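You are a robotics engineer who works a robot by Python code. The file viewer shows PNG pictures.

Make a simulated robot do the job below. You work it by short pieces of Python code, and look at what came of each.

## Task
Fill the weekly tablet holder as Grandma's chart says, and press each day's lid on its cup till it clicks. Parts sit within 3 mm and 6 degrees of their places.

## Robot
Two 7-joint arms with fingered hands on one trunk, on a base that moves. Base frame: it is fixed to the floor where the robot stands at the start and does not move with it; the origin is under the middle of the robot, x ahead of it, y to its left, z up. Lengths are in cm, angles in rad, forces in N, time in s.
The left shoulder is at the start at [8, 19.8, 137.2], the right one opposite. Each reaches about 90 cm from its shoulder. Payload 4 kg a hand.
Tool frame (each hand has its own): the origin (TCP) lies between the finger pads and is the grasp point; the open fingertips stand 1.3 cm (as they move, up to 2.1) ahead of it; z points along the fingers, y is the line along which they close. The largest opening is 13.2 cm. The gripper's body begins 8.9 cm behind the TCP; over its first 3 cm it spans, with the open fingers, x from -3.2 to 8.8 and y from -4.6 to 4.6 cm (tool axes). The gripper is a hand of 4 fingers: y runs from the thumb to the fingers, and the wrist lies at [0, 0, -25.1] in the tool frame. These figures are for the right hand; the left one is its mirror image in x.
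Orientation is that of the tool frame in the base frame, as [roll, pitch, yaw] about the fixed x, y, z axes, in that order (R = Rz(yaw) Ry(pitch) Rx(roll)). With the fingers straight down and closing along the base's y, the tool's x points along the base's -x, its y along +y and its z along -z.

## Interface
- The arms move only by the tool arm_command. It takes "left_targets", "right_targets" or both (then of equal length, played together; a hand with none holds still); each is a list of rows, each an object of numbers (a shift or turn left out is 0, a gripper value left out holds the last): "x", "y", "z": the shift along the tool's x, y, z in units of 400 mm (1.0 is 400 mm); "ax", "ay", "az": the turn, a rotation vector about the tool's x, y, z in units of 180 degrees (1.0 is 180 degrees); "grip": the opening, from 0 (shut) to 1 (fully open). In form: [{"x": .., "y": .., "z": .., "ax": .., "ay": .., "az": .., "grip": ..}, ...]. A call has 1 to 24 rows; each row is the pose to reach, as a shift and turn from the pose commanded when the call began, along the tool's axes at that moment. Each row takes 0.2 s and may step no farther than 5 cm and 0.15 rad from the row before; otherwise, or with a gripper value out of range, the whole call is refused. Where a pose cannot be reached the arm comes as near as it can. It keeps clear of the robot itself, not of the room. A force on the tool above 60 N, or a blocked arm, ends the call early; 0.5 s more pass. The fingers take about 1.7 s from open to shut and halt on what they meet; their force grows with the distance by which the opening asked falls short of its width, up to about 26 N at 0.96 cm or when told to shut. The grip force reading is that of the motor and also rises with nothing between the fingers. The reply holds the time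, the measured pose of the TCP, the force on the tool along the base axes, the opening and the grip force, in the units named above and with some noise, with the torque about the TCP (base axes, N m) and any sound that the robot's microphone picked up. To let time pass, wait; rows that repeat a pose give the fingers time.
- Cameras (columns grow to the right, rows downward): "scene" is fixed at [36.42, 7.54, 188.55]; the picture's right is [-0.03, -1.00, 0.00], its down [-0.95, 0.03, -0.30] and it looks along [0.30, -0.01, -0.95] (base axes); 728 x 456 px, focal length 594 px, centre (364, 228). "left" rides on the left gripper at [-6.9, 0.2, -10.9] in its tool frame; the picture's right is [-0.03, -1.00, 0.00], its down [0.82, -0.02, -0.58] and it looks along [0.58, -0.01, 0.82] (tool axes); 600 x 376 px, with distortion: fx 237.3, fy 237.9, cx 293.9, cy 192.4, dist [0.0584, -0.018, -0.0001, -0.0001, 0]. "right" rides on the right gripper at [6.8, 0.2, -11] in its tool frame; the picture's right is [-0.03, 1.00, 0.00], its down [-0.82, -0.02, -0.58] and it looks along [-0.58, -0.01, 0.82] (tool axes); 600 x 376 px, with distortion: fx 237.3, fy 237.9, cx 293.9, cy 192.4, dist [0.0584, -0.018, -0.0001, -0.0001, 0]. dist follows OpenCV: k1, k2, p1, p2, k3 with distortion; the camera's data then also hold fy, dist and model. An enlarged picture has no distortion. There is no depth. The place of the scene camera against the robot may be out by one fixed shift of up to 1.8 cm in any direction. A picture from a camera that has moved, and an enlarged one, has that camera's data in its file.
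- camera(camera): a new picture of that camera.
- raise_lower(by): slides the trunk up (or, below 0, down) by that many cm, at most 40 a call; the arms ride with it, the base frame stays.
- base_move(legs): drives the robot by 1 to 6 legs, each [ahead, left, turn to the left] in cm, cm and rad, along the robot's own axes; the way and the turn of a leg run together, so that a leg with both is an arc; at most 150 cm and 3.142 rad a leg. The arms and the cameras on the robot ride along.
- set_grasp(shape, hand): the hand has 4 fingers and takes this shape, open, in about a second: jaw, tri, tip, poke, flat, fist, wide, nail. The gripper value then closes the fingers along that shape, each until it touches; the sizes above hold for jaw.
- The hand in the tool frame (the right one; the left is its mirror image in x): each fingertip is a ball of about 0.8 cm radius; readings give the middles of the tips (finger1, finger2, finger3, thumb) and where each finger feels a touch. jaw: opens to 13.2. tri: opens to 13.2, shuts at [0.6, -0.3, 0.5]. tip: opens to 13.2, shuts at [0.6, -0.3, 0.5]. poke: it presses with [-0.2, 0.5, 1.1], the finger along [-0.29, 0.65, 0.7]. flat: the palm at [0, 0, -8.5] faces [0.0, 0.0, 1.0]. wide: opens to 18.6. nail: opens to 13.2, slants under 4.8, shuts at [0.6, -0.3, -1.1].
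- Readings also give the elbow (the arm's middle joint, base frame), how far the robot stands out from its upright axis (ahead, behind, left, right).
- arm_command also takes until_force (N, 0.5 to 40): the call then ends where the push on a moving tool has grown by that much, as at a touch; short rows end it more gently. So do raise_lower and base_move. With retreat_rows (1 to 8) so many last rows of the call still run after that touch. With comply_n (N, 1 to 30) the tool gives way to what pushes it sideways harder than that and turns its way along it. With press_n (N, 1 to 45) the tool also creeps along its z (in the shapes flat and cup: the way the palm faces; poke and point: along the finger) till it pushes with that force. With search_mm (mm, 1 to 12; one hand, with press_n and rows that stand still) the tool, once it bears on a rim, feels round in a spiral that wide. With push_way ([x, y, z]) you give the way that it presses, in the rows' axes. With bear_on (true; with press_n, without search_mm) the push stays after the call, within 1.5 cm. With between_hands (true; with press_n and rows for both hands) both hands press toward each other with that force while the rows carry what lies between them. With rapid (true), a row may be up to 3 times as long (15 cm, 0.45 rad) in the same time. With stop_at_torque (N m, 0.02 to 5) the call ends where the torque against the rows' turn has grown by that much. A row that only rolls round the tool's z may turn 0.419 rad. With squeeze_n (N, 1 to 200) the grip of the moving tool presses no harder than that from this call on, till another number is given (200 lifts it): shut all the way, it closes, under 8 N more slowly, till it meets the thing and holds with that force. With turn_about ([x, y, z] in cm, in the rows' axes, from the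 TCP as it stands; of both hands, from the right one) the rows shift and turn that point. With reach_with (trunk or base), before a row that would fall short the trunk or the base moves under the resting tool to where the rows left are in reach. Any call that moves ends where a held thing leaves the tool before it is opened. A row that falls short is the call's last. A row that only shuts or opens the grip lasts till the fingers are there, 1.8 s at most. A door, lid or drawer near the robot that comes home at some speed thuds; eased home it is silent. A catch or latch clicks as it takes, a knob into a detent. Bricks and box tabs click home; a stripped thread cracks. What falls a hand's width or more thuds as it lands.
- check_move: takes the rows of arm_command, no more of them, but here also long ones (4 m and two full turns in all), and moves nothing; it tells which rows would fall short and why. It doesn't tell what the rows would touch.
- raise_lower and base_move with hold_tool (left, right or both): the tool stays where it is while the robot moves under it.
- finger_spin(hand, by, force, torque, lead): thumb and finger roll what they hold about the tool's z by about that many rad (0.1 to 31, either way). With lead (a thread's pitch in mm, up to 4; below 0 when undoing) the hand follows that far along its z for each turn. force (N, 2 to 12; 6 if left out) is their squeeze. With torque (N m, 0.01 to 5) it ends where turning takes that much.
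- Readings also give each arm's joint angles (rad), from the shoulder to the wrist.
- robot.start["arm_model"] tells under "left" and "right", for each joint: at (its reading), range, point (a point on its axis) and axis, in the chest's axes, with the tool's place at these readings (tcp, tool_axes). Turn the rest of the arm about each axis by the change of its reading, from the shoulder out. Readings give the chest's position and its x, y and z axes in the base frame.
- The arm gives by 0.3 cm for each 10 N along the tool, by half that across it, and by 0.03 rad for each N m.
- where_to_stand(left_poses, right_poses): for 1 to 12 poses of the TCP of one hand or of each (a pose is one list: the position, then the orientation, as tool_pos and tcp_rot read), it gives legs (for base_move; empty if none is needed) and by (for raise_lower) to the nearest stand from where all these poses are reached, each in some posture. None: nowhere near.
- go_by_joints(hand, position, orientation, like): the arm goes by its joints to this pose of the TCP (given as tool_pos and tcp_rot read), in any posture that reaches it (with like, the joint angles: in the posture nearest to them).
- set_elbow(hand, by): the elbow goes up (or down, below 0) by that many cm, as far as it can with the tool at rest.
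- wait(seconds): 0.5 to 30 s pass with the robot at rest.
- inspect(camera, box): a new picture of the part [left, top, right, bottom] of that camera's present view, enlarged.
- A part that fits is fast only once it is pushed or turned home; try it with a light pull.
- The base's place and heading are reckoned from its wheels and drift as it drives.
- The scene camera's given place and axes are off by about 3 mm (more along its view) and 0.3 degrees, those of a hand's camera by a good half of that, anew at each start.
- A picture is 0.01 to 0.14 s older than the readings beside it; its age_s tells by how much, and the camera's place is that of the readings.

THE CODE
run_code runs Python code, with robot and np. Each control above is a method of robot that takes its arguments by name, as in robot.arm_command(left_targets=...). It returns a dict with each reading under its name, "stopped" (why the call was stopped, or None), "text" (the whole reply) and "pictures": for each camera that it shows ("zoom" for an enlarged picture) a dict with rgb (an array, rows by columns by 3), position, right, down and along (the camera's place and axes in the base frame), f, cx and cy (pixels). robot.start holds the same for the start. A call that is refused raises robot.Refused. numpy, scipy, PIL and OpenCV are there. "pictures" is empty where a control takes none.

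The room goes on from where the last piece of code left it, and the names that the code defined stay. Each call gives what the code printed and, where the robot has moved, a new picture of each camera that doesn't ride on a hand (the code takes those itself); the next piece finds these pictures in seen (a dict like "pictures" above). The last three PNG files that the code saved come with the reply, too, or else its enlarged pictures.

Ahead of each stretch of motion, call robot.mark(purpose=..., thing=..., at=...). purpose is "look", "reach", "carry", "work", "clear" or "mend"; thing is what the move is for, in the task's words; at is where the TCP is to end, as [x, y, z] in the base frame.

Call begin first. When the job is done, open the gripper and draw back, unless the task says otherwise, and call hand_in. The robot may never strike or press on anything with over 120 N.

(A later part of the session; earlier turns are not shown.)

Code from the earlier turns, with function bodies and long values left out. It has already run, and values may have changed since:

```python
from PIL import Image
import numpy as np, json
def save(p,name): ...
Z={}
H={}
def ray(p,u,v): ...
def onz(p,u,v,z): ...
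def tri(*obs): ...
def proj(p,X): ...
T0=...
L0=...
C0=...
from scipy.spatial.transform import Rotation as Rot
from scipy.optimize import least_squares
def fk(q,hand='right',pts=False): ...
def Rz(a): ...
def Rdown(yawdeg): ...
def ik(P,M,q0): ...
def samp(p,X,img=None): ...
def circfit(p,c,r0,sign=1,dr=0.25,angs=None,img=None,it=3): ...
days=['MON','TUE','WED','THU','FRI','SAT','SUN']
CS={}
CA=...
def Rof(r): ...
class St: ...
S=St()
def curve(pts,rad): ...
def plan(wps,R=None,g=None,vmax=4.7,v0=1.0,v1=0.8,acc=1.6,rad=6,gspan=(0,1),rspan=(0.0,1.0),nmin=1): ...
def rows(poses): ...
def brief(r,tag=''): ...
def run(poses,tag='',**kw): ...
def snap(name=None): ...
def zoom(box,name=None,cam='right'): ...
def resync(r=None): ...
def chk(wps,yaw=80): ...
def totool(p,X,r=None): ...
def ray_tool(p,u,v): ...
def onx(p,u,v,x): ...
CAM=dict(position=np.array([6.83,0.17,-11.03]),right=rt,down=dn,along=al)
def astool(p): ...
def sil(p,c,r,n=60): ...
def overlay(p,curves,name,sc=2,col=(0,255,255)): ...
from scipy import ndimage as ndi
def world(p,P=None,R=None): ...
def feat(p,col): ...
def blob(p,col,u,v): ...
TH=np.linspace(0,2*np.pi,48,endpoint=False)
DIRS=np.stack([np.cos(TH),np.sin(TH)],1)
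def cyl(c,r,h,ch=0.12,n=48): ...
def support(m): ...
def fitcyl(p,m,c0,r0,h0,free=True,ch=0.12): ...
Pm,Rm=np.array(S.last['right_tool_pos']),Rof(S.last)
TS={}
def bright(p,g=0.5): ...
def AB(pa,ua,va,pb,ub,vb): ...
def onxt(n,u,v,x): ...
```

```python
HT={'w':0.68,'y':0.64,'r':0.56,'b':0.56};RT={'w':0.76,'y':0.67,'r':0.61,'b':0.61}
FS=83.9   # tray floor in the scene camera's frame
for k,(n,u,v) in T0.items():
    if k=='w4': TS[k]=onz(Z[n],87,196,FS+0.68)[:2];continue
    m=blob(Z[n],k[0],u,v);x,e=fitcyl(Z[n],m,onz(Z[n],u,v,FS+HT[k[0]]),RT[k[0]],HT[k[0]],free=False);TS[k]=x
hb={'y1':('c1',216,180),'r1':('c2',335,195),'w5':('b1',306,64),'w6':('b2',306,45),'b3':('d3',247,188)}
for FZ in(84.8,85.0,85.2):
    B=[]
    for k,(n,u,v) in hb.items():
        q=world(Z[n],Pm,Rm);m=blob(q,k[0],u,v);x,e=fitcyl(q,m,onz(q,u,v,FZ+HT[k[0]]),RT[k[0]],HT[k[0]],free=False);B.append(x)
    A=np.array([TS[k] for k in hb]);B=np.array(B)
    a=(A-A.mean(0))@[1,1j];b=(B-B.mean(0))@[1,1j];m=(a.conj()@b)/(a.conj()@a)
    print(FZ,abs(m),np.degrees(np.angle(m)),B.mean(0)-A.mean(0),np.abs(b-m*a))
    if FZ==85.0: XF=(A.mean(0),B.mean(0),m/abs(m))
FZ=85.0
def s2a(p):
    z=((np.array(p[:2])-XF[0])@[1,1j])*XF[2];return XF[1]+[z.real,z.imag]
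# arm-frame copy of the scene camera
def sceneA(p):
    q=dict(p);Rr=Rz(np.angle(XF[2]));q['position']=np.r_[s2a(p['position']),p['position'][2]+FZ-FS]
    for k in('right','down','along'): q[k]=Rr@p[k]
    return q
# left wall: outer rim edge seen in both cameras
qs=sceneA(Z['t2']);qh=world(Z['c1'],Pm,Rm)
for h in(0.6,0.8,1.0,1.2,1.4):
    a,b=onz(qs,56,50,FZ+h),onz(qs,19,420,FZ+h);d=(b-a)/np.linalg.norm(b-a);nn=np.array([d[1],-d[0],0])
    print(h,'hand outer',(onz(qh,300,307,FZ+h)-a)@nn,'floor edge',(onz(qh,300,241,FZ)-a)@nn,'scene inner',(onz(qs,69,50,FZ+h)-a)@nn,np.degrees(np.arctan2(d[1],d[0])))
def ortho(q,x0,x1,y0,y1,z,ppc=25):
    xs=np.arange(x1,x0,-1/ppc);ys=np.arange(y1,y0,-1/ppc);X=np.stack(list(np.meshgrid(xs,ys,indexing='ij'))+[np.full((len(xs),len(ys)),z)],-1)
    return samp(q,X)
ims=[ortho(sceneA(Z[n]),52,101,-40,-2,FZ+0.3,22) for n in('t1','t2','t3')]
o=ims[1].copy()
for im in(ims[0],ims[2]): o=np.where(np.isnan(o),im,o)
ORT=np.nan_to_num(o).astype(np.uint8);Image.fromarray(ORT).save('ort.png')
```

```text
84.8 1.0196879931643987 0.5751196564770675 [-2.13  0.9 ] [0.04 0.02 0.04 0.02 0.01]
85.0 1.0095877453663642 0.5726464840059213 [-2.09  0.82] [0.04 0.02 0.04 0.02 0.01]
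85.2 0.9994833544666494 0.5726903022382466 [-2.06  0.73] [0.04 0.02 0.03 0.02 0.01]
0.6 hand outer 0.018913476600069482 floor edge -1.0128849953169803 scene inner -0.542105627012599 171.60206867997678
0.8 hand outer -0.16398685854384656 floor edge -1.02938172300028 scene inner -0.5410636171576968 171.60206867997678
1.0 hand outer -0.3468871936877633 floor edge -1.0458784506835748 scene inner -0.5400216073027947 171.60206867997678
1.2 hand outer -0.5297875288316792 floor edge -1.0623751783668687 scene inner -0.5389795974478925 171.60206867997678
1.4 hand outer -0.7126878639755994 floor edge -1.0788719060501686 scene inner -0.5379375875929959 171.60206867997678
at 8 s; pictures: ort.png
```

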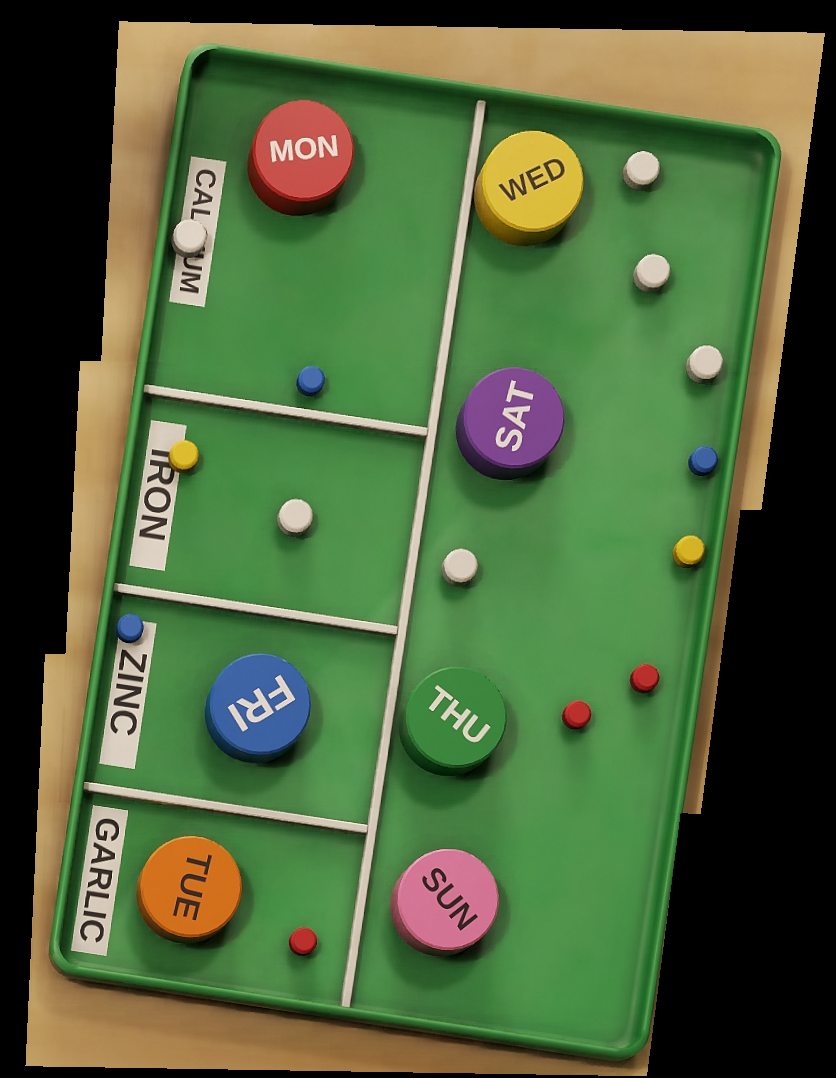

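```python
FZ=85.2;sh=np.array([0.03,-0.09]);XF=(XF[0],XF[1]+sh,XF[2])
def o2a(u,v): return np.array([101-v/22,-2-u/22])+sh
TP={k:s2a(v) for k,v in TS.items()}
LS={}
for k,(n,u,v) in L0.items():
    c,rr,e=circfit(Z[n],onz(Z[n],u,v,FS+1.4),2.2,sign=0,dr=0.25,angs=np.radians(np.linspace(-100,100,50)));LS[k]=c;print(k,s2a(c),round(rr,2),round(e,3))
LP={k:s2a(v) for k,v in LS.items()}
print(TP)
def inset(a,b,d):
    t=(b-a)/np.linalg.norm(b-a);n=np.array([t[1],-t[0]]);c=np.array([76,-21.])
    if (c-a)@n<0:n=-n
    return a+n*d-t*1,b+n*d+t*1
SEG=[inset(o2a(*a),o2a(*b),0.28)+(0.3,0.75) for a,b in[((185,65),(50,950)),((215,44),(765,128)),((781,150),(648,1040)),((70,976),(628,1060))]]
SEG+=[(o2a(*a),o2a(*b),0.2,0.33) for a,b in[((481,100),(346,1005)),((145,388),(427,432)),((115,587),(397,630)),((85,786),(366,829))]]
def sdist(P,tabs,lids):
    out={}
    for i,(a,b,w,h) in enumerate(SEG):
        t=np.clip((P[:,:2]-a)@(b-a)/((b-a)@(b-a)),0,1);d=np.linalg.norm(P[:,:2]-a-t[:,None]*(b-a),axis=1)-w
        out['seg%d'%i]=np.hypot(np.maximum(d,0),np.maximum(P[:,2]-h,0))
    for k in tabs: out[k]=np.hypot(np.maximum(np.linalg.norm(P[:,:2]-TP[k],axis=1)-RT[k[0]],0),np.maximum(P[:,2]-HT[k[0]],0))
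    for k in lids: out[k]=np.hypot(np.maximum(np.linalg.norm(P[:,:2]-LP[k],axis=1)-2.3,0),np.maximum(P[:,2]-1.42,0))
    return out
def clear(k,yaw,pair,tabs,lids,mg=0.4,c=None):
    R=Rdown(yaw);pts=[];rs=[];c=TP[k] if c is None else c
    chain=[(0,0.8,0.8),(0.5,1.05,0.85),(1.0,1.3,0.87),(1.5,1.56,0.87),(1.95,1.8,0.93),(2.5,2.5,0.95),(3.1,3.4,1.0)]
    for x,ts in((0,np.linspace(RT[k[0]]+0.75,RT[k[0]]+0.8+mg,3)),(-3.6*pair,np.linspace(0.8,RT[k[0]]+0.8+mg,4))):
        for t in ts:
            for s in(1,-1):
                for d,h,r in chain: pts.append(np.r_[c+(R@[x,s*(t+d),0])[:2],h]);rs.append(r)
    o=sdist(np.array(pts),[t for t in tabs if t!=k],lids);o={a:(b-np.array(rs)).min() for a,b in o.items()};w=min(o,key=o.get)
    return o[w],w
left=list(TP)
for k in TP:
    for pair in(1,-1):
        res=[(y,)+clear(k,y,pair,left,list(LP)) for y in np.arange(-8.4,172,5)]
        best=sorted(res,key=lambda a:-a[1])[:3]
        print(k,'A' if pair>0 else 'B',[(round(a),round(b,2),c) for a,b,c in best],'at 81.6:',[(round(b,2),c) for a,b,c in res if abs(a-81.6)<1])
```

```text
MON [ 93.67 -15.61] 2.17 0.022
WED [ 92.2  -25.92] 2.27 0.01
SAT [ 81.59 -25.06] 2.24 0.013
FRI [ 68.73 -13.65] 2.24 0.011
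THU [ 68.07 -22.46] 2.24 0.022
TUE [ 60.47 -10.55] 2.28 0.007
SUN [ 59.9  -22.12] 2.27 0.006
{'w1': array([ 93.29, -31.2 ]), 'w2': array([ 88.63, -31.67]), 'w3': array([ 84.48, -34.08]), 'w4': array([ 90.19, -10.63]), 'w5': array([ 77.53, -15.46]), 'w6': array([ 75.27, -22.94]), 'b1': array([ 83.76, -16.19]), 'b2': array([ 80.12, -34.04]), 'b3': array([72.5 , -7.97]), 'y1': array([ 80.29, -10.39]), 'y2': array([ 75.98, -33.37]), 'r1': array([ 58.27, -15.85]), 'r2': array([ 68.56, -28.29]), 'r3': array([ 70.23, -31.37])}
w1 A [(-8, np.float64(-0.66), 'WED'), (172, np.float64(-0.71), 'WED'), (-3, np.float64(-0.73), 'WED')] at 81.6: [(np.float64(-0.87), 'WED')]
w1 B [(162, np.float64(-0.38), 'seg1'), (167, np.float64(-0.5), 'WED'), (47, np.float64(-0.52), 'seg1')] at 81.6: [(np.float64(-0.6), 'seg1')]
w2 A [(62, np.float64(-0.03), 'w1'), (67, np.float64(-0.03), 'WED'), (132, np.float64(-0.07), 'WED')] at 81.6: [(np.float64(-0.55), 'WED')]
w2 B [(87, np.float64(-0.14), 'seg2'), (82, np.float64(-0.2), 'w3'), (92, np.float64(-0.29), 'seg2')] at 81.6: [(np.float64(-0.2), 'w3')]
w3 A [(92, np.float64(0.17), 'b2'), (87, np.float64(0.03), 'w2'), (97, np.float64(0.01), 'seg2')] at 81.6: [(np.float64(-0.2), 'w2')]
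w3 B [(77, np.float64(0.32), 'b2'), (72, np.float64(0.23), 'seg2'), (82, np.float64(0.22), 'b2')] at 81.6: [(np.float64(0.22), 'b2')]
w4 A [(82, np.float64(-0.07), 'seg0'), (77, np.float64(-0.23), 'seg0'), (87, np.float64(-0.25), 'seg0')] at 81.6: [(np.float64(-0.07), 'seg0')]
w4 B [(12, np.float64(-0.71), 'seg0'), (62, np.float64(-0.73), 'MON'), (17, np.float64(-0.74), 'seg0')] at 81.6: [(np.float64(-0.87), 'MON')]
w5 A [(77, np.float64(0.52), 'y1'), (72, np.float64(0.47), 'seg5'), (67, np.float64(0.37), 'seg5')] at 81.6: [(np.float64(0.37), 'y1')]
w5 B [(87, np.float64(0.56), 'seg6'), (82, np.float64(0.55), 'seg6'), (92, np.float64(0.45), 'seg5')] at 81.6: [(np.float64(0.55), 'seg6')]
w6 A [(87, np.float64(-0.08), 'seg6'), (92, np.float64(-0.13), 'seg6'), (82, np.float64(-0.22), 'SAT')] at 81.6: [(np.float64(-0.22), 'SAT')]
w6 B [(87, np.float64(-0.07), 'SAT'), (82, np.float64(-0.22), 'SAT'), (22, np.float64(-0.27), 'seg4')] at 81.6: [(np.float64(-0.22), 'SAT')]
b1 A [(-8, np.float64(0.58), 'seg5'), (172, np.float64(0.57), 'y1'), (167, np.float64(0.46), 'seg5')] at 81.6: [(np.float64(-0.33), 'seg5')]
b1 B [(172, np.float64(0.58), 'seg5'), (-8, np.float64(0.57), 'y1'), (167, np.float64(0.46), 'seg5')] at 81.6: [(np.float64(-0.33), 'seg5')]
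b2 A [(82, np.float64(0.04), 'seg2'), (77, np.float64(-0.14), 'seg2'), (87, np.float64(-0.14), 'seg2')] at 81.6: [(np.float64(0.04), 'seg2')]
b2 B [(82, np.float64(0.04), 'seg2'), (77, np.float64(-0.14), 'seg2'), (87, np.float64(-0.14), 'seg2')] at 81.6: [(np.float64(0.04), 'seg2')]
b3 A [(77, np.float64(-0.33), 'seg6'), (82, np.float64(-0.33), 'seg6'), (87, np.float64(-0.33), 'seg6')] at 81.6: [(np.float64(-0.33), 'seg6')]
b3 B [(72, np.float64(-0.36), 'seg0'), (77, np.float64(-0.38), 'FRI'), (67, np.float64(-0.49), 'seg0')] at 81.6: [(np.float64(-0.61), 'FRI')]
y1 A [(87, np.float64(-0.09), 'seg5'), (77, np.float64(-0.09), 'seg5'), (82, np.float64(-0.09), 'seg5')] at 81.6: [(np.float64(-0.09), 'seg5')]
y1 B [(57, np.float64(-0.0), 'seg5'), (62, np.float64(-0.04), 'seg5'), (67, np.float64(-0.07), 'seg5')] at 81.6: [(np.float64(-0.1), 'seg5')]
y2 A [(82, np.float64(0.09), 'seg2'), (77, np.float64(-0.09), 'seg2'), (87, np.float64(-0.1), 'seg2')] at 81.6: [(np.float64(0.09), 'seg2')]
y2 B [(82, np.float64(0.09), 'seg2'), (77, np.float64(-0.09), 'seg2'), (87, np.float64(-0.1), 'seg2')] at 81.6: [(np.float64(0.09), 'seg2')]
r1 A [(-3, np.float64(-0.54), 'TUE'), (-8, np.float64(-0.55), 'TUE'), (172, np.float64(-0.55), 'TUE')] at 81.6: [(np.float64(-0.87), 'TUE')]
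r1 B [(107, np.float64(-0.33), 'seg4'), (112, np.float64(-0.33), 'seg4'), (102, np.float64(-0.34), 'seg3')] at 81.6: [(np.float64(-0.81), 'SUN')]
r2 A [(167, np.float64(-0.49), 'THU'), (22, np.float64(-0.51), 'THU'), (-8, np.float64(-0.55), 'THU')] at 81.6: [(np.float64(-0.87), 'THU')]
r2 B [(67, np.float64(-0.03), 'seg2'), (72, np.float64(-0.07), 'r3'), (62, np.float64(-0.13), 'seg2')] at 81.6: [(np.float64(-0.47), 'r3')]
r3 A [(62, np.float64(0.33), 'seg2'), (67, np.float64(0.16), 'r2'), (57, np.float64(0.13), 'seg2')] at 81.6: [(np.float64(-0.47), 'r2')]
r3 B [(82, np.float64(0.17), 'seg2'), (77, np.float64(-0.03), 'seg2'), (87, np.float64(-0.03), 'seg2')] at 81.6: [(np.float64(0.17), 'seg2')]
at 8 s; pictures: none, as the robot has not moved
```

```python
def run(poses,tag='',sync=0.6,**kw):
    while poses:
        ch,poses=poses[:24],poses[24:]
        r=robot.arm_command(right_targets=rows(ch),**kw);S.last=r
        S.p,S.R=ch[-1][0].copy(),ch[-1][1].copy()
        if ch[-1][2] is not None: S.g=ch[-1][2]
        brief(r,tag)
        S.bad=bool(r['stopped']) or 'out of reach' in r['text']
        if S.bad or 'press_n' in kw:
            S.p=np.array(r['right_tool_pos'],float)
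            if 'out of reach' in r['text']: S.R=Rof(r)
            if S.bad: break
        elif sync:
            S.p+=sync*(np.array(r['right_tool_pos'])-S.p);S.R=Rot.from_rotvec(0.5*Rot.from_matrix(Rof(r)@S.R.T).as_rotvec()).as_matrix()@S.R
    return r
def brief(r,tag=''):
    e=np.array(r['right_tool_pos'])-S.p;er=Rot.from_matrix(Rof(r)@S.R.T).as_rotvec()
    print(tag,'t',r['clock'],'pos',r['right_tool_pos'],'err',e,'rot',np.round(er*1e3),'F',r['right_wrist_force'],'w',r['right_grip_width'],'ff',r['right_finger_force'],'stop',r['stopped'])
    ex=[l for l in r['text'].split('\n') if not l.startswith(('left_','right_tool_pos','right_tcp','right_wrist_force:','right_torque:','right_grip_w','right_finger_force','right_shape','right_fingertips','right_joint','right_elbow','right joints allow','clock','trunk tr','robot x','stands out','chest '))]
    if ex: print('   ',ex)
S.p=Pm.copy();S.R=Rm.copy()
Rg=Rdown(80);tgt=np.r_[TP['w5'],86.4]-Rg@[1.8,0,0]
robot.mark(purpose='reach',thing='calcium tablet',at=[float(tgt[0]),float(tgt[1]),85.0])
r=run(plan([tgt+[0,0,3],tgt],R=Rg,g=2.5/13.2,rad=3,vmax=3,v1=0.5),'down')
print(r['right_fingertips'])
z=zoom([200,90,400,215],'a');q=world(z)
u,v=proj(q,np.r_[TP['w5'],FZ+0.68])[0];m=blob(q,'w',u,v);print(fitcyl(q,m,np.r_[TP['w5'],FZ+0.68],0.76,0.68,free=False),fitcyl(q,m,np.r_[TP['w5'],FZ+0.68],0.76,0.68),TP['w5'])
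```

```text
down t 9.5 pos [78.18, -13.8, 86.38] err [ 0.34 -0.11 -0.02] rot [-3. -3.  3.] F [0.1, -0.5, -1.3] w 2.44 ff 0.0 stop None
[[1.75, 1.98, -1.1], [-1.81, 2.0, -1.07], [-1.75, -1.98, -1.07], [1.86, -2.01, -1.09]]
(array([ 77.58, -15.31]), np.float64(1.5156164397329972)) (array([ 77.57, -15.33,   0.79,   0.62]), np.float64(0.5269721099591899)) [ 77.53 -15.46]
at 10 s; pictures: scene, a.png
```

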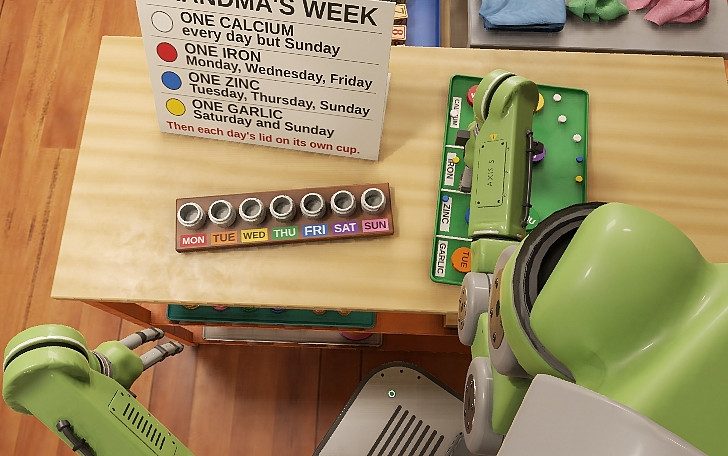

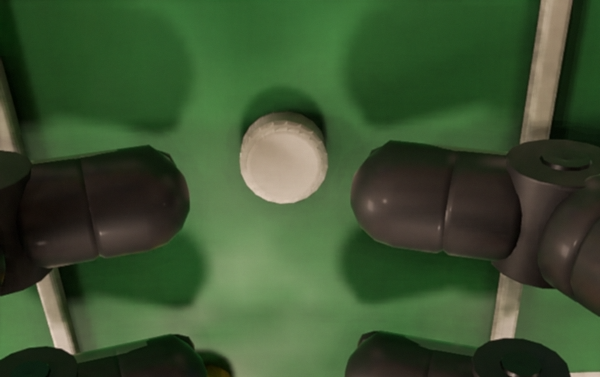

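```python
c=np.array([77.57,-15.35]);tgt=np.r_[c,85.6]-Rg@[1.8,0,0]
r=run([(tgt+[0,0,0.4],Rg,None),(tgt,Rg,None),(tgt,Rg,None),(tgt,Rg,None)],'touch',press_n=3)
print(r['text'])
z=zoom([200,90,400,215],'a')
```

```text
touch t 10.6 pos [78.09, -13.85, 85.2] err [ 0.21 -0.27 -0.4 ] rot [-3. -3.  3.] F [-0.1, 1.0, 2.5] w 2.44 ff 0.1 stop None
    ['right_mean force: [0.29, -0.39, 0.02]', 'right_touch: [-, [-1.88, 1.92, -0.31], [-1.98, -1.74, -0.24], [1.72, -1.96, -0.33]]']
clock: 10.6
left_tool_pos: [39.85, 40.93, 98.74]
left_tcp_rot: [-3.141, -0.001, -2.182]
left_wrist_force: [0.6, 0.7, -0.2]
left_mean force: [0.26, 0.38, -0.22]
left_torque: [-0.01, -0.02, 0.0]
left_grip_width: 13.21
left_finger_force: 0.1
left_shape: jaw
left_fingertips: [[-1.82, 7.38, 0.47], [1.82, 7.44, 0.48], [1.78, -7.41, 0.51], [-1.77, -7.44, 0.54]]
left_joint angles: [-0.202, -0.195, 1.061, 1.19, 1.866, 2.84, -2.644]
left_elbow: [19.0, 21.52, 112.73]
right_tool_pos: [78.09, -13.85, 85.2]
right_tcp_rot: [-3.138, -0.002, -1.742]
right_wrist_force: [-0.1, 1.0, 2.5]
right_mean force: [0.29, -0.39, 0.02]
right_torque: [0.0, -0.02, -0.01]
right_grip_width: 2.44
right_finger_force: 0.1
right_shape: nail
right_fingertips: [[1.75, 1.98, -1.1], [-1.81, 2.0, -1.07], [-1.75, -1.98, -1.07], [1.86, -2.01, -1.09]]
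right_touch: [-, [-1.88, 1.92, -0.31], [-1.98, -1.74, -0.24], [1.72, -1.96, -0.33]]
right_joint angles: [1.075, -0.454, 1.03, 1.115, 2.435, 2.08, -0.649]
right_elbow: [47.36, -10.09, 110.45]
right joints allow a turn about the tool's z of: [3.84, -2.443]
trunk travel left (down, up): [-78.2, 5.8]
robot x, y, heading: [22.02, -4.74, 0.959]
stands out: [57.3, 27.5, 27.7, 58.8]
chest position: [21.85, -4.86, 137.52]
chest axes: [[0.5749, 0.8182, -0.0014], [-0.8182, 0.5749, 0.0007], [0.0014, 0.0007, 1.0]]
at 11 s; pictures: scene, a.png
```

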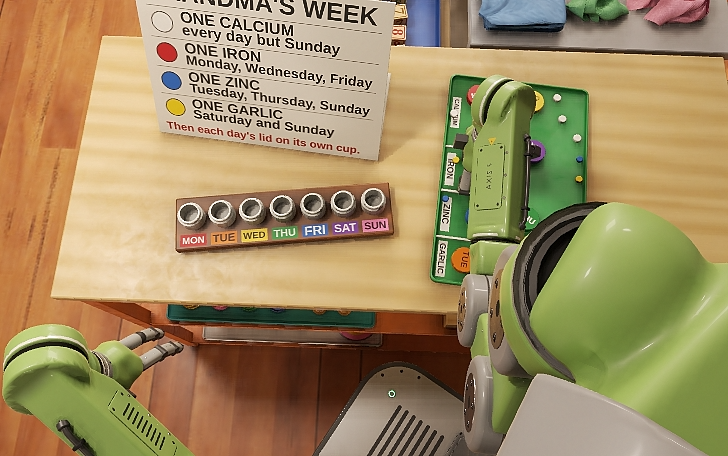

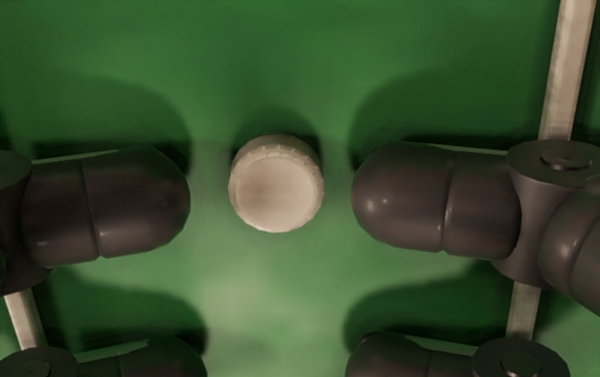

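```python
FZ=85.5
q=world(z);m=blob(q,'w',276,190);x,e=fitcyl(q,m,onz(q,276,190,FZ+0.68),0.76,0.68);print(x,e,(np.r_[x[:2],FZ]-S.p)@S.R)
robot.mark(purpose='reach',thing='calcium tablet',at=[float(v) for v in S.p])
r=run([(S.p.copy(),S.R,0.0)],'shut',press_n=3,squeeze_n=5)
print(r['right_fingertips'])
z=zoom([200,90,400,215],'a')
```

```text
[ 77.72 -15.7    0.81   0.33] 1.5023774261421974 [ 1.89  0.04 -0.3 ]
shut t 11.5 pos [78.09, -13.83, 85.22] err [0.   0.02 0.02] rot [-3. -4.  3.] F [-0.2, 0.1, 4.0] w 1.1 ff 0.0 stop None
    ['right_touch: [[1.75, 1.19, -0.47], [-1.92, 1.23, -0.37], [-1.84, -1.03, -0.33], [1.92, -1.2, -0.53]]']
[[1.76, 1.37, -1.06], [-1.75, 1.19, -1.02], [-1.77, -1.07, -1.03], [1.83, -1.56, -1.17]]
at 11 s; pictures: scene, a.png
```

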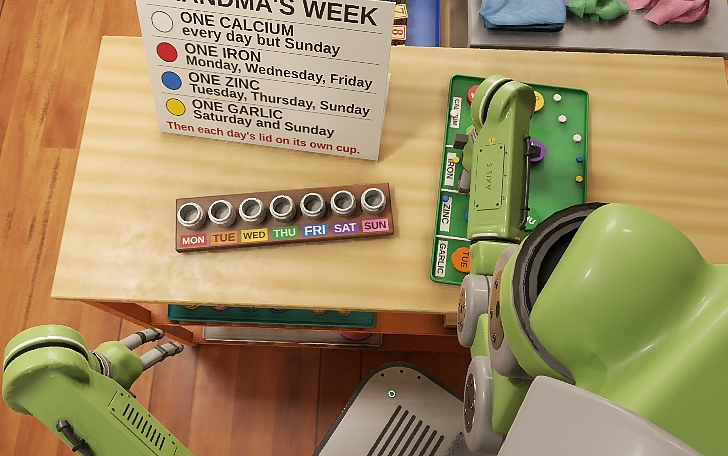

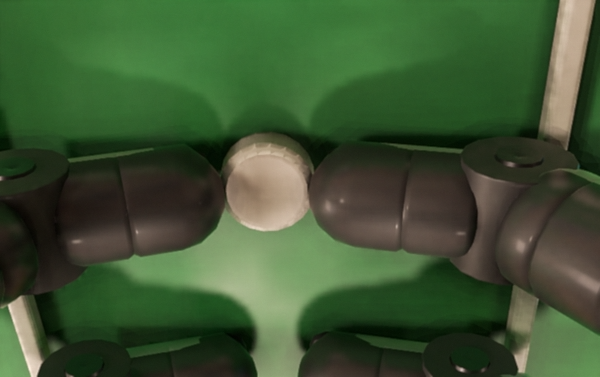

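```python
robot.mark(purpose='carry',thing='calcium tablet to the SAT cup',at=[71.5,12.3,89.8])
p0=S.p.copy()
r=run([(p0+[0,0,dz],S.R,None) for dz in(0.2,0.9,1.7,2.6,3.8)],'lift')
print(r['right_fingertips'])
z=zoom([200,90,400,215],'a')
```

```text
lift t 12.9 pos [78.05, -13.55, 88.84] err [-0.04  0.28 -0.18] rot [-3. -4.  1.] F [0.2, 0.4, -0.8] w 0.42 ff 5.1 stop None
    ['right_touch: [[1.86, 0.68, -0.43], -, -, [1.84, -0.83, -0.38]]']
[[1.73, 1.36, -1.1], [-1.77, 0.56, -1.09], [-1.84, -0.45, -1.11], [1.83, -1.3, -1.07]]
at 13 s; pictures: scene, a.png
```

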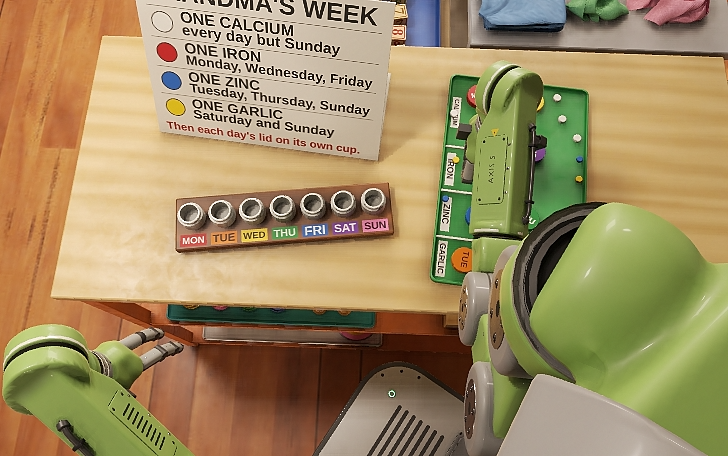

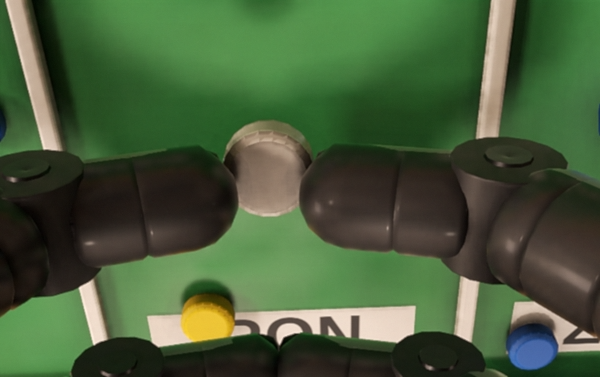

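```python
CP={k:np.r_[s2a(onz(Z[C0[k][0]],*proj(Z[C0[k][0]],CS[k])[0],88.44)),89.9] for k in days}
print(CP)
PIN=np.array([1.85,0,0.])
tgt=np.r_[CP['SAT'][:2],91.4]-Rg@PIN
pl=plan([[77.2,-11,92.6],[72.5,3,92.8],tgt+[0.1,-2.5,1.2],tgt],R=Rg,rad=[4,8,2.5],vmax=4.2)
r=run(pl,'carry');print(r['right_fingertips'])
z=zoom([200,70,400,195],'a');H['c']=snap('b');Z['e1']=zoom([170,0,430,163]);Z['e2']=zoom([200,150,400,275])
```

```text
{'MON': array([69.01, 38.5 , 89.9 ]), 'TUE': array([69.39, 33.01, 89.9 ]), 'WED': array([69.77, 27.52, 89.9 ]), 'THU': array([70.16, 22.03, 89.9 ]), 'FRI': array([70.53, 16.54, 89.9 ]), 'SAT': array([70.91, 11.06, 89.9 ]), 'SUN': array([71.29,  5.58, 89.9 ])}
carry t 15.4 pos [71.07, 12.89, 91.3] err [-0.17  0.01 -0.1 ] rot [-5.  2.  0.] F [0.1, 0.0, -0.6] w 0.42 ff 5.0 stop None
    ['right_touch: [[1.87, 0.74, -0.41], -, -, [1.93, -0.83, -0.37]]']
[[1.86, 1.27, -1.11], [-1.77, 0.56, -1.09], [-1.84, -0.45, -1.11], [1.83, -1.3, -1.07]]
at 15 s; pictures: scene, a.png, b.png
```

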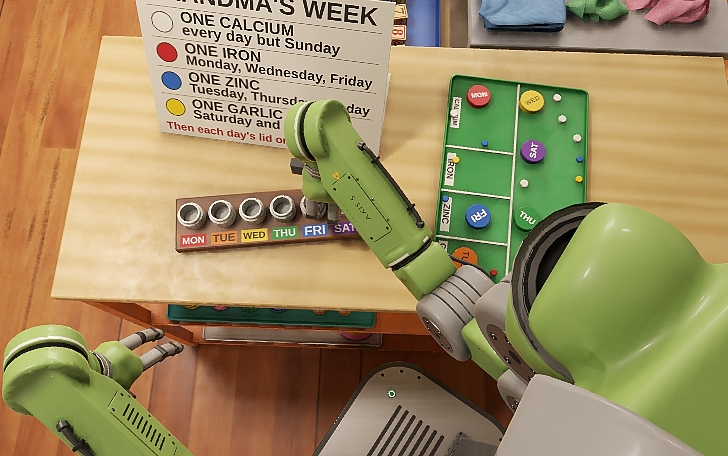

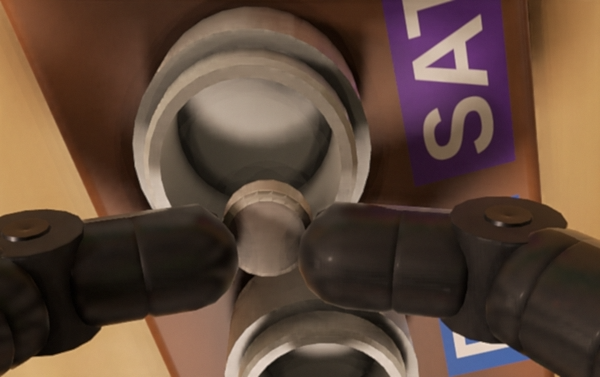

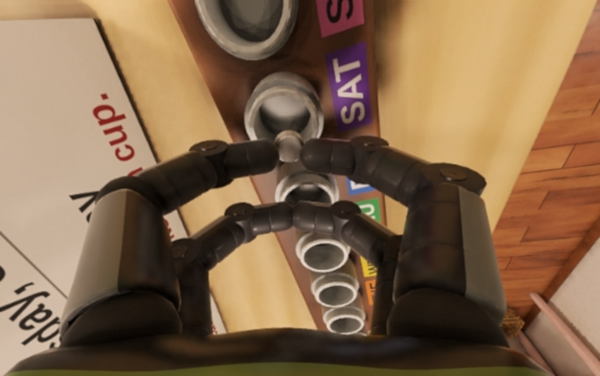

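```python
Z['e0']=z;Z['e3']=zoom([280,220,400,335]);Pc,Rc=S.p.copy(),S.R.copy()
for zc in(89.5,89.8,90.1):
    out={}
    for k,n,an in[('SAT','e0',(-200,20)),('SUN','e1',(10,170)),('THU','e3',(0,360)),('WED','e3',(0,360)),('TUE','e3',(0,360))]:
        q=world(Z[n]);c0=CP[k].copy();c0[2]=zc
        o=q['position'];c0[:2]=o[:2]+(CP[k][:2]-o[:2])*(o[2]-zc)/(o[2]-89.9)
        c,rr,e=circfit(q,c0,1.62,sign=1,dr=0.3,angs=np.radians(np.linspace(*an,60)));out[k]=c
        print(zc,k,c,round(rr,3),round(e,3),c[:2]-CP[k][:2])
    print('pitch',np.linalg.norm(out['SAT']-out['TUE'])/4,np.linalg.norm(out['SUN']-out['SAT']))
q=world(Z['e0']);overlay(q,[cyl(CP['SAT'],1.61,0.0,0)],'o1',sc=1);q=world(Z['e3']);overlay(q,[cyl(CP[k],1.61,0.0,0) for k in days],'o2',sc=2)
```

```text
89.5 SAT [70.97 11.62 89.5 ] 1.684 0.058 [0.05 0.56]
89.5 SUN [71.41  5.29 89.5 ] 1.942 0.042 [ 0.12 -0.29]
89.5 THU [70.19 22.4  89.5 ] 1.774 0.052 [0.03 0.37]
89.5 WED [69.78 28.18 89.5 ] 1.821 0.057 [0.01 0.66]
89.5 TUE [69.44 33.81 89.5 ] 1.721 0.059 [0.05 0.8 ]
pitch 5.55893333577447 6.347047192268817
89.8 SAT [71.01 11.54 89.8 ] 1.706 0.057 [0.1  0.48]
89.8 SUN [71.37  5.31 89.8 ] 1.899 0.039 [ 0.08 -0.27]
89.8 THU [70.19 22.01 89.8 ] 1.784 0.054 [ 0.03 -0.02]
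89.8 WED [69.77 27.67 89.8 ] 1.781 0.053 [-0.    0.15]
89.8 TUE [69.39 33.29 89.8 ] 1.816 0.059 [-0.    0.28]
pitch 5.452383613818308 6.2381678566204295
90.1 SAT [70.97 11.43 90.1 ] 1.661 0.036 [0.05 0.37]
90.1 SUN [71.33  5.33 90.1 ] 1.859 0.036 [ 0.04 -0.25]
90.1 THU [70.16 21.66 90.1 ] 1.758 0.066 [ 0.01 -0.37]
90.1 WED [69.77 27.16 90.1 ] 1.735 0.06 [ 0.   -0.36]
90.1 TUE [69.3  32.62 90.1 ] 1.798 0.062 [-0.09 -0.39]
pitch 5.314639444235708 6.1126152452179845
at 15 s; pictures: o1.png, o2.png
```

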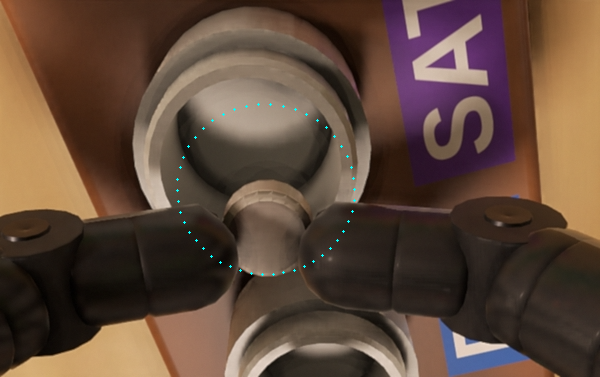

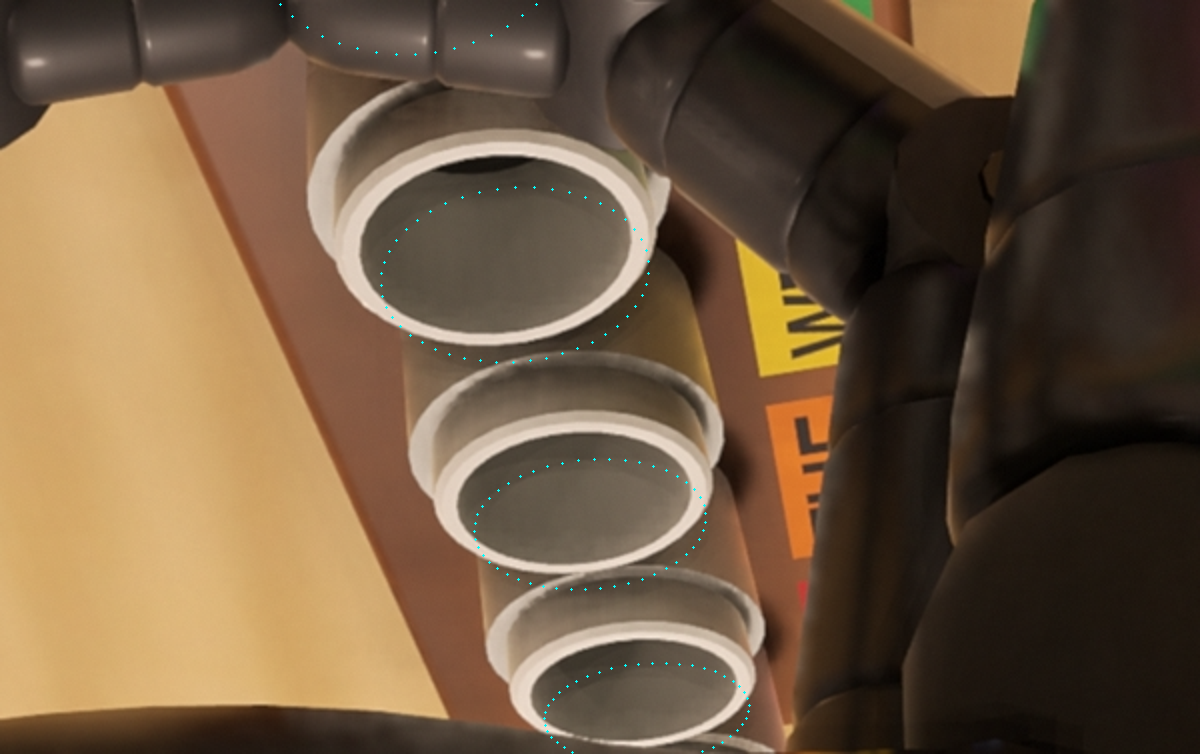

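```python
for zc in(89.5,89.8,90.1):
    out={}
    for k,n,u,v,an in[('SAT','e0',253,165,(-190,10)),('THU','e3',248,123,(0,360)),('WED','e3',287,250,(0,360)),('TUE','e3',317,343,(0,360))]:
        q=world(Z[n])
        c,rr,e=circfit(q,onz(q,u,v,zc),1.62,sign=1,dr=0.2,angs=np.radians(np.linspace(*an,60)));out[k]=c
        print(zc,k,c,round(rr,3),round(e,3),c[:2]-CP[k][:2])
    print('pitch',np.linalg.norm(out['SAT']-out['TUE'])/4,np.linalg.norm(out['THU']-out['TUE'])/2)
# the earlier view with the corrected camera
Pa,Ra=np.array([64.0,12.8,98.67]),Rdown(np.degrees(np.pi-2.184))
for zc in(89.5,89.8):
    cc={}
    for k,(n,u,v) in CA.items():
        q=world(Z[n],Pa,Ra);c,rr,e=circfit(q,onz(q,u,v,zc),1.6);cc[k]=c;print(k,c,round(rr,3),end=' | ')
    print('pitch',np.linalg.norm(cc['MON']-cc['SUN'])/6)
```

```text
89.5 SAT [71.19 10.43 89.5 ] 1.594 0.023 [ 0.28 -0.63]
89.5 THU [70.34 21.92 89.5 ] 1.646 0.003 [ 0.18 -0.11]
89.5 WED [69.94 27.5  89.5 ] 1.643 0.006 [ 0.16 -0.02]
89.5 TUE [69.53 33.06 89.5 ] 1.633 0.008 [0.14 0.06]
pitch 5.67339281738503 5.5854137889673945
89.8 SAT [71.17 10.35 89.8 ] 1.571 0.024 [ 0.26 -0.71]
89.8 THU [70.32 21.56 89.8 ] 1.608 0.003 [ 0.17 -0.47]
89.8 WED [69.93 27.01 89.8 ] 1.605 0.006 [ 0.16 -0.51]
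89.8 TUE [69.54 32.44 89.8 ] 1.595 0.008 [ 0.14 -0.57]
pitch 5.537492018461898 5.455775658089453
90.1 SAT [71.15 10.26 90.1 ] 1.538 0.029 [ 0.23 -0.8 ]
90.1 THU [70.31 21.19 90.1 ] 1.57 0.003 [ 0.15 -0.83]
90.1 WED [69.92 26.51 90.1 ] 1.567 0.006 [ 0.15 -1.  ]
90.1 TUE [69.54 31.82 90.1 ] 1.557 0.007 [ 0.15 -1.19]
pitch 5.404100405491045 5.32599556562654
SUN [71.66  5.06 89.5 ] 1.624 | SAT [71.27 10.56 89.5 ] 1.619 | FRI [70.86 16.05 89.5 ] 1.609 | THU [70.46 21.54 89.5 ] 1.599 | WED [70.07 27.02 89.5 ] 1.6 | TUE [69.67 32.48 89.5 ] 1.596 | MON [69.27 37.93 89.5 ] 1.589 | pitch 5.494028194393537
SUN [71.49  5.09 89.8 ] 1.6 | SAT [71.1  10.52 89.8 ] 1.595 | FRI [70.69 15.92 89.8 ] 1.585 | THU [70.31 21.33 89.8 ] 1.575 | WED [69.92 26.73 89.8 ] 1.576 | TUE [69.52 32.11 89.8 ] 1.572 | MON [69.13 37.48 89.8 ] 1.565 | pitch 5.4124914853147565
at 15 s; pictures: none, as the robot has not moved
```

```python
CP={k:np.array([70.32,21.45,89.9])+(3-i)*np.array([-0.40,5.47,0]) for i,k in enumerate(days)}
tgt=np.r_[71.16,10.4,90.2]-Rg@PIN
r=run([(S.p+(tgt-S.p)*f,Rg,None) for f in(0.6,1.0)]+[(tgt,Rg,2.6/13.2)],'drop');print(r['right_fingertips'])
z=zoom([200,70,400,195],'a');Z['f0']=z;Pf,Rf=S.p.copy(),S.R.copy()
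```

```text
drop t 17.1 pos [71.37, 12.25, 90.08] err [-0.11  0.03 -0.12] rot [-4.  2.  2.] F [1.0, -0.7, -0.6] w 2.5 ff 0.1 stop None
[[1.8, 2.12, -1.05], [-1.79, 2.11, -1.07], [-1.79, -2.09, -0.99], [1.8, -2.08, -1.13]]
at 17 s; pictures: scene, a.png
```

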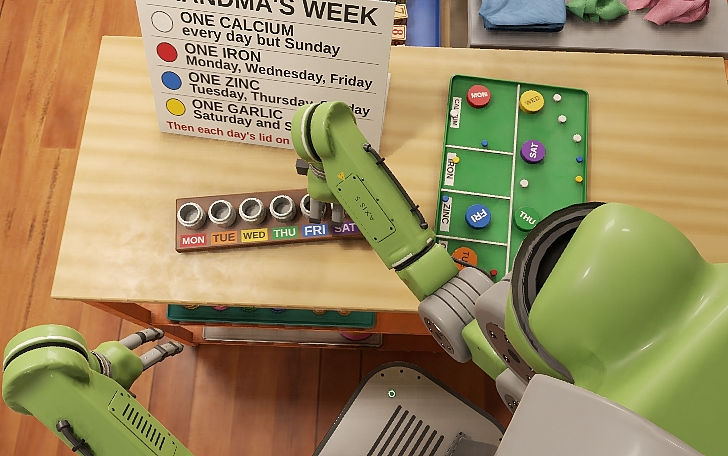

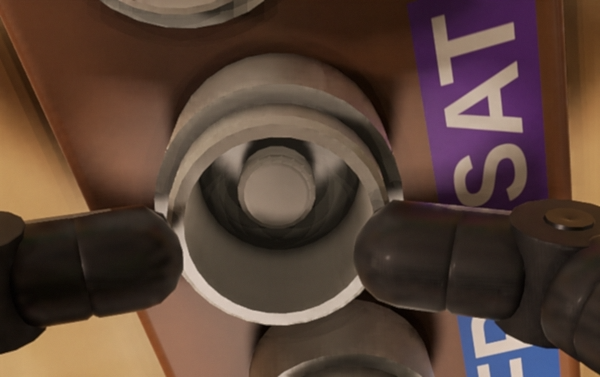

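```python
dsh=np.array([0.17,-0.25])
for k in TP: TP[k]=TP[k]+dsh
for k in LP: LP[k]=LP[k]+dsh
SEG=[(a+dsh,b+dsh,w,h) for a,b,w,h in SEG]
RT={'w':0.79,'y':0.69,'r':0.62,'b':0.62}
left.remove('w5');lids=list(LP);done={d:[] for d in days};done['SAT'].append('w5')
def Rt(yaw,tilt): return Rdown(yaw)@Rot.from_euler('y',-np.radians(tilt)).as_matrix()
NAIL=[(0,0,0.8),(0.5,0.25,0.83),(1.0,0.5,0.85),(1.5,0.76,0.85),(1.95,1.0,0.9),(2.5,1.7,0.95),(3.1,2.6,1.0),(3.6,3.5,1.0)]
def clear(k,yaw,tilt,pair,tabs,lids,mg=0.35,chain=NAIL,c=None,full=False):
    R=Rt(yaw,tilt);pts=[];rs=[];c=TP[k] if c is None else c;t0=RT[k[0]]+0.8
    for x,ts in((0,np.linspace(t0-0.1,t0+mg,3)),(-3.6*pair,np.linspace(0.5,t0+mg,4))):
        for t in ts:
            for s in(1,-1):
                for d,h,r in chain: pts.append([x,s*(t+d),-h]);rs.append(r)
    P=np.array(pts)@R.T+np.r_[c,0.8]
    o=sdist(P,[t for t in tabs if t!=k],lids);o={a:(b-np.array(rs)).min() for a,b in o.items()};w=min(o,key=o.get)
    return o if full else (round(float(o[w]),2),w)
SH=np.array([42.5,-9.7,137.4])
def reach(k,yaw,tilt,pair):
    R=Rt(yaw,tilt);w=np.r_[TP[k],FZ+0.8]+R@[-1.8*pair,0,1.07-25.1];return np.linalg.norm(w-SH),np.linalg.norm((w-SH)[:2])
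def search(k,tabs,chain=NAIL,n=3,yaws=np.arange(-38.4,172,5)):
    res=[]
    for pair in(1,-1):
        for tl in(0,10,15,20,25):
            for y in yaws:
                cl,w=clear(k,y,tl*pair,pair,tabs,lids,chain=chain);rr,rh=reach(k,y,tl*pair,pair)
                res.append((min(cl,0.35)-0.004*tl-0.001*abs(y-82)-0.03*(pair<0)-0.05*max(0,rr-63),'A' if pair>0 else 'B',round(y),tl,cl,w,round(rr,1),round(rh,1)))
    res.sort(key=lambda a:-a[0]);return [a[1:] for a in res[:n]]
tabs=list(left)
for k in['w4','w2','w3','w1','w6','r3','r2','r1','b1','b2','b3','y1','y2']:
    print(k,search(k,tabs));tabs.remove(k)
```

```text
w4 [('A', 82, 0, -0.07, 'seg0', np.float64(55.2), np.float64(48.1)), ('A', 82, 10, -0.07, 'seg0', np.float64(54.8), np.float64(47.6)), ('A', 82, 15, -0.07, 'seg0', np.float64(54.9), np.float64(47.5))]
w2 [('A', 67, 20, 0.39, 'WED', np.float64(59.0), np.float64(52.0)), ('A', 62, 20, 0.44, 'WED', np.float64(58.5), np.float64(51.5)), ('A', 82, 25, 0.37, 'WED', np.float64(61.5), np.float64(54.5))]
w3 [('A', 77, 0, 0.34, 'b2', np.float64(55.4), np.float64(48.3)), ('B', 77, 0, 0.34, 'b2', np.float64(56.3), np.float64(49.4)), ('B', 77, 10, 0.39, 'b2', np.float64(55.3), np.float64(48.2))]
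w1 [('B', 147, 20, 0.33, 'WED', np.float64(56.4), np.float64(49.0)), ('A', -33, 20, 0.33, 'WED', np.float64(56.4), np.float64(49.0)), ('B', 147, 25, 0.24, 'WED', np.float64(55.0), np.float64(47.0))]
w6 [('A', 102, 15, 0.41, 'SAT', np.float64(47.1), np.float64(38.3)), ('A', 107, 15, 0.36, 'seg4', np.float64(47.3), np.float64(38.6)), ('A', 107, 20, 0.37, 'seg4', np.float64(48.8), np.float64(40.0))]
r3 [('A', 62, 0, 0.36, 'seg2', np.float64(44.4), np.float64(35.2)), ('A', 72, 10, 0.35, 'r2', np.float64(45.4), np.float64(36.4)), ('A', 67, 10, 0.47, 'seg2', np.float64(45.2), np.float64(36.2))]
r2 [('B', 82, 0, 0.43, 'seg2', np.float64(42.8), np.float64(33.2)), ('B', 82, 10, 0.65, 'seg2', np.float64(41.4), np.float64(31.3)), ('B', 87, 10, 0.53, 'seg2', np.float64(41.2), np.float64(31.1))]
r1 [('A', 127, 20, 0.04, 'seg3', np.float64(36.2), np.float64(23.0)), ('B', 37, 15, 0.03, 'seg3', np.float64(33.9), np.float64(19.9)), ('B', 32, 15, 0.03, 'seg4', np.float64(34.0), np.float64(20.2))]
b1 [('A', 167, 0, 0.47, 'seg5', np.float64(48.4), np.float64(40.2)), ('A', -3, 0, 0.44, 'seg5', np.float64(51.5), np.float64(43.8)), ('A', 172, 0, 0.59, 'seg5', np.float64(48.4), np.float64(40.2))]
b2 [('A', 82, 0, 0.04, 'seg2', np.float64(52.0), np.float64(44.4)), ('B', 82, 0, 0.04, 'seg2', np.float64(53.3), np.float64(45.9)), ('A', 82, 10, 0.02, 'seg2', np.float64(53.5), np.float64(46.1))]
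b3 [('A', 82, 0, -0.33, 'seg6', np.float64(40.9), np.float64(30.6)), ('A', 87, 0, -0.33, 'seg6', np.float64(40.7), np.float64(30.4)), ('A', 77, 0, -0.33, 'seg6', np.float64(41.0), np.float64(30.8))]
y1 [('B', 57, 0, 0.03, 'seg5', np.float64(45.9), np.float64(37.0)), ('A', 57, 15, 0.04, 'seg5', np.float64(45.1), np.float64(35.8)), ('B', 107, 10, 0.04, 'seg0', np.float64(46.1), np.float64(37.3))]
y2 [('A', 82, 0, 0.1, 'seg2', np.float64(48.7), np.float64(40.5)), ('B', 82, 0, 0.1, 'seg2', np.float64(50.1), np.float64(42.1)), ('A', 82, 10, 0.07, 'seg2', np.float64(50.4), np.float64(42.4))]
at 17 s; pictures: none, as the robot has not moved
```

```python
NAME={'w':'calcium tablet','r':'iron tablet','b':'zinc tablet','y':'garlic tablet'}
G=St()
def tipoff(pair): return np.array([1.8*pair,0,-1.07])
def gpose(c,dz=0): return np.r_[c,FZ+0.8+dz]-G.R@tipoff(G.pair)
def fl(p): return [round(float(v),2) for v in p]
def okmove(pl):
    t=robot.check_move(right_targets=rows(pl[:24]))['text']
    if not t.startswith('every row'): print(t);return False
    return True
def approach(k,yaw,tilt,pair,mg=0.45,hov=1.8):
    G.k,G.R,G.pair,G.yaw,G.tilt=k,Rt(yaw,tilt*pair),pair,yaw,tilt*pair
    g=gpose(TP[k]);h=g+[0,0,hov];p=S.p
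    robot.mark(purpose='reach',thing=NAME[k[0]],at=fl(g))
    gate=np.array([73.0 if h[0]>70 else 70.5,-3.0,92.4])
    wps=[np.r_[p[0]+0.1,p[1]-1.5,92.6],gate,h+[0,0,3.6],h]
    pl=plan(wps,R=G.R,g=(2*RT[k[0]]+2*mg)/13.2,rad=[2,9,2.6],v1=0.6,acc=1.5,gspan=(0,0.6),rspan=(0.08,0.9))
    if okmove(pl): run(pl,'hover',sync=1.0)
def measure(k=None,name='a',show=True):
    k=k or G.k;top=np.r_[TP[k],FZ+HT[k[0]]]
    full=world(snap());u,v=proj(full,top)[0];u=np.clip(u,101,499);v=np.clip(v,64,312)
    z=zoom([u-100,v-63,u+100,v+62]);q=world(z);u,v=proj(q,top)[0];m=blob(q,k[0],u,v)
    if m is None: save(z,name+'.png');print('not found');return None
    x,e=fitcyl(q,m,top,RT[k[0]],HT[k[0]],free=False);print(k,'at',x,'moved',x-TP[k],'fit',round(e,2),'free',fitcyl(q,m,top,RT[k[0]],HT[k[0]])[0])
    if show: overlay(q,[cyl(np.r_[x,top[2]],RT[k[0]],HT[k[0]],n=16)],name,sc=1)
    G.z=q;G.c=x;return x
approach('w2',65,20,1);measure()
```

```text
hover t 21.0 pos [89.57, -29.96, 87.77] err [-0.1   0.1   0.06] rot [ 2. -2.  1.] F [-0.3, -0.4, -0.4] w 2.51 ff 0.0 stop None
w2 at [ 88.56 -31.49] moved [-0.24  0.43] fit 2.44 free [ 88.54 -31.53   0.77   0.58]
at 21 s; pictures: scene, a.png
```

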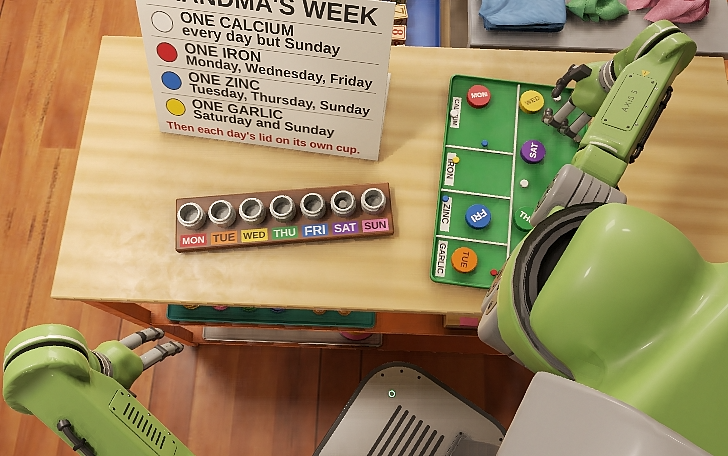

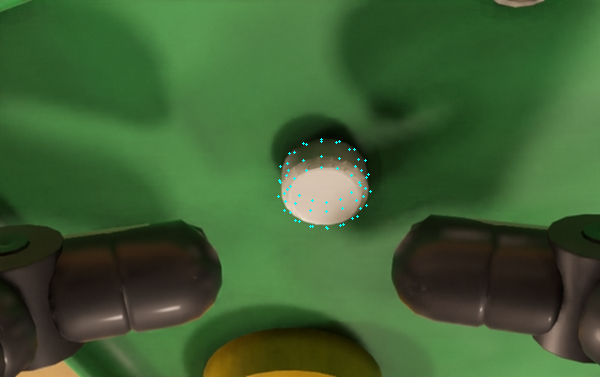

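```python
def fitcyl(p,m,c0,r0,h0,free=True,ch=0.12,far=False):
    s=support(m);w=np.where(DIRS[:,1]>=-0.2,1,0.1) if far else np.ones(len(DIRS))
    def f(x):
        r,h=(x[2],x[3]) if free else (r0,h0)
        return w*((proj(p,cyl([x[0],x[1],c0[2]],r,h,ch))@DIRS.T).max(0)-s)
    o=least_squares(f,[c0[0],c0[1]]+([r0,h0] if free else []),loss='soft_l1');return o.x,np.abs(o.fun).mean()
RT['w']=0.78
def measure(k=None,name='a',show=True,fz=None):
    k=k or G.k;top=np.r_[TP[k],(fz or FZ)+HT[k[0]]]
    full=world(snap());u,v=proj(full,top)[0];u=np.clip(u,101,499);v=np.clip(v,64,312)
    z=zoom([u-100,v-63,u+100,v+62]);q=world(z);u,v=proj(q,top)[0];m=blob(q,k[0],u,v);G.z=q
    if m is None: save(z,name+'.png');print('not found');return None
    x,e=fitcyl(q,m,top,RT[k[0]],HT[k[0]],free=False,far=True)
    off=(x-(S.p+S.R@tipoff(G.pair))[:2])@Rdown(G.yaw)[:2,:2]
    print(k,'at',x,'moved',x-TP[k],'fit',round(e,2),'free',fitcyl(q,m,top,RT[k[0]],HT[k[0]],far=True)[0],'off pinch',off)
    if show: overlay(q,[cyl(np.r_[x,top[2]],RT[k[0]],HT[k[0]],n=16)],name,sc=1)
    G.c=x;G.off=off;G.fit=e;return x
def touch(c):
    g=gpose(c);p=S.p.copy();a=g+[0,0,1.0];b=g+[0,0,0.35]
    r=run([(np.r_[p[:2]+0.8*(g[:2]-p[:2]),p[2]-0.25],G.R,None),(a,G.R,None),(b,G.R,None),(b,G.R,None),(b,G.R,None)],'touch',press_n=3)
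    G.fz=(S.p+S.R@tipoff(G.pair))[2]-0.8;print('   floor',round(G.fz,2));return r
measure(show=False);TP['w2']=G.c.copy()
touch(G.c);measure(fz=G.fz)
```

```text
w2 at [ 88.53 -31.55] moved [-0.27  0.38] fit 0.59 free [ 88.55 -31.52   0.76   0.59] off pinch [-0.18  0.27]
touch t 22.2 pos [89.64, -29.54, 85.9] err [ 0.24  0.14 -0.36] rot [-2. -3. -1.] F [0.7, 0.5, 2.8] w 2.55 ff 0.1 stop None
    ['right_mean force: [0.54, 0.1, 2.6]', 'right_touch: [[2.28, 1.65, -0.44], -, -, [2.26, -1.46, -0.37]]']
   floor 85.49
w2 at [ 88.58 -31.56] moved [ 0.05 -0.02] fit 0.77 free [ 88.59 -31.54   0.76   0.5 ] off pinch [0.22 0.1 ]
at 22 s; pictures: scene, a.png
```

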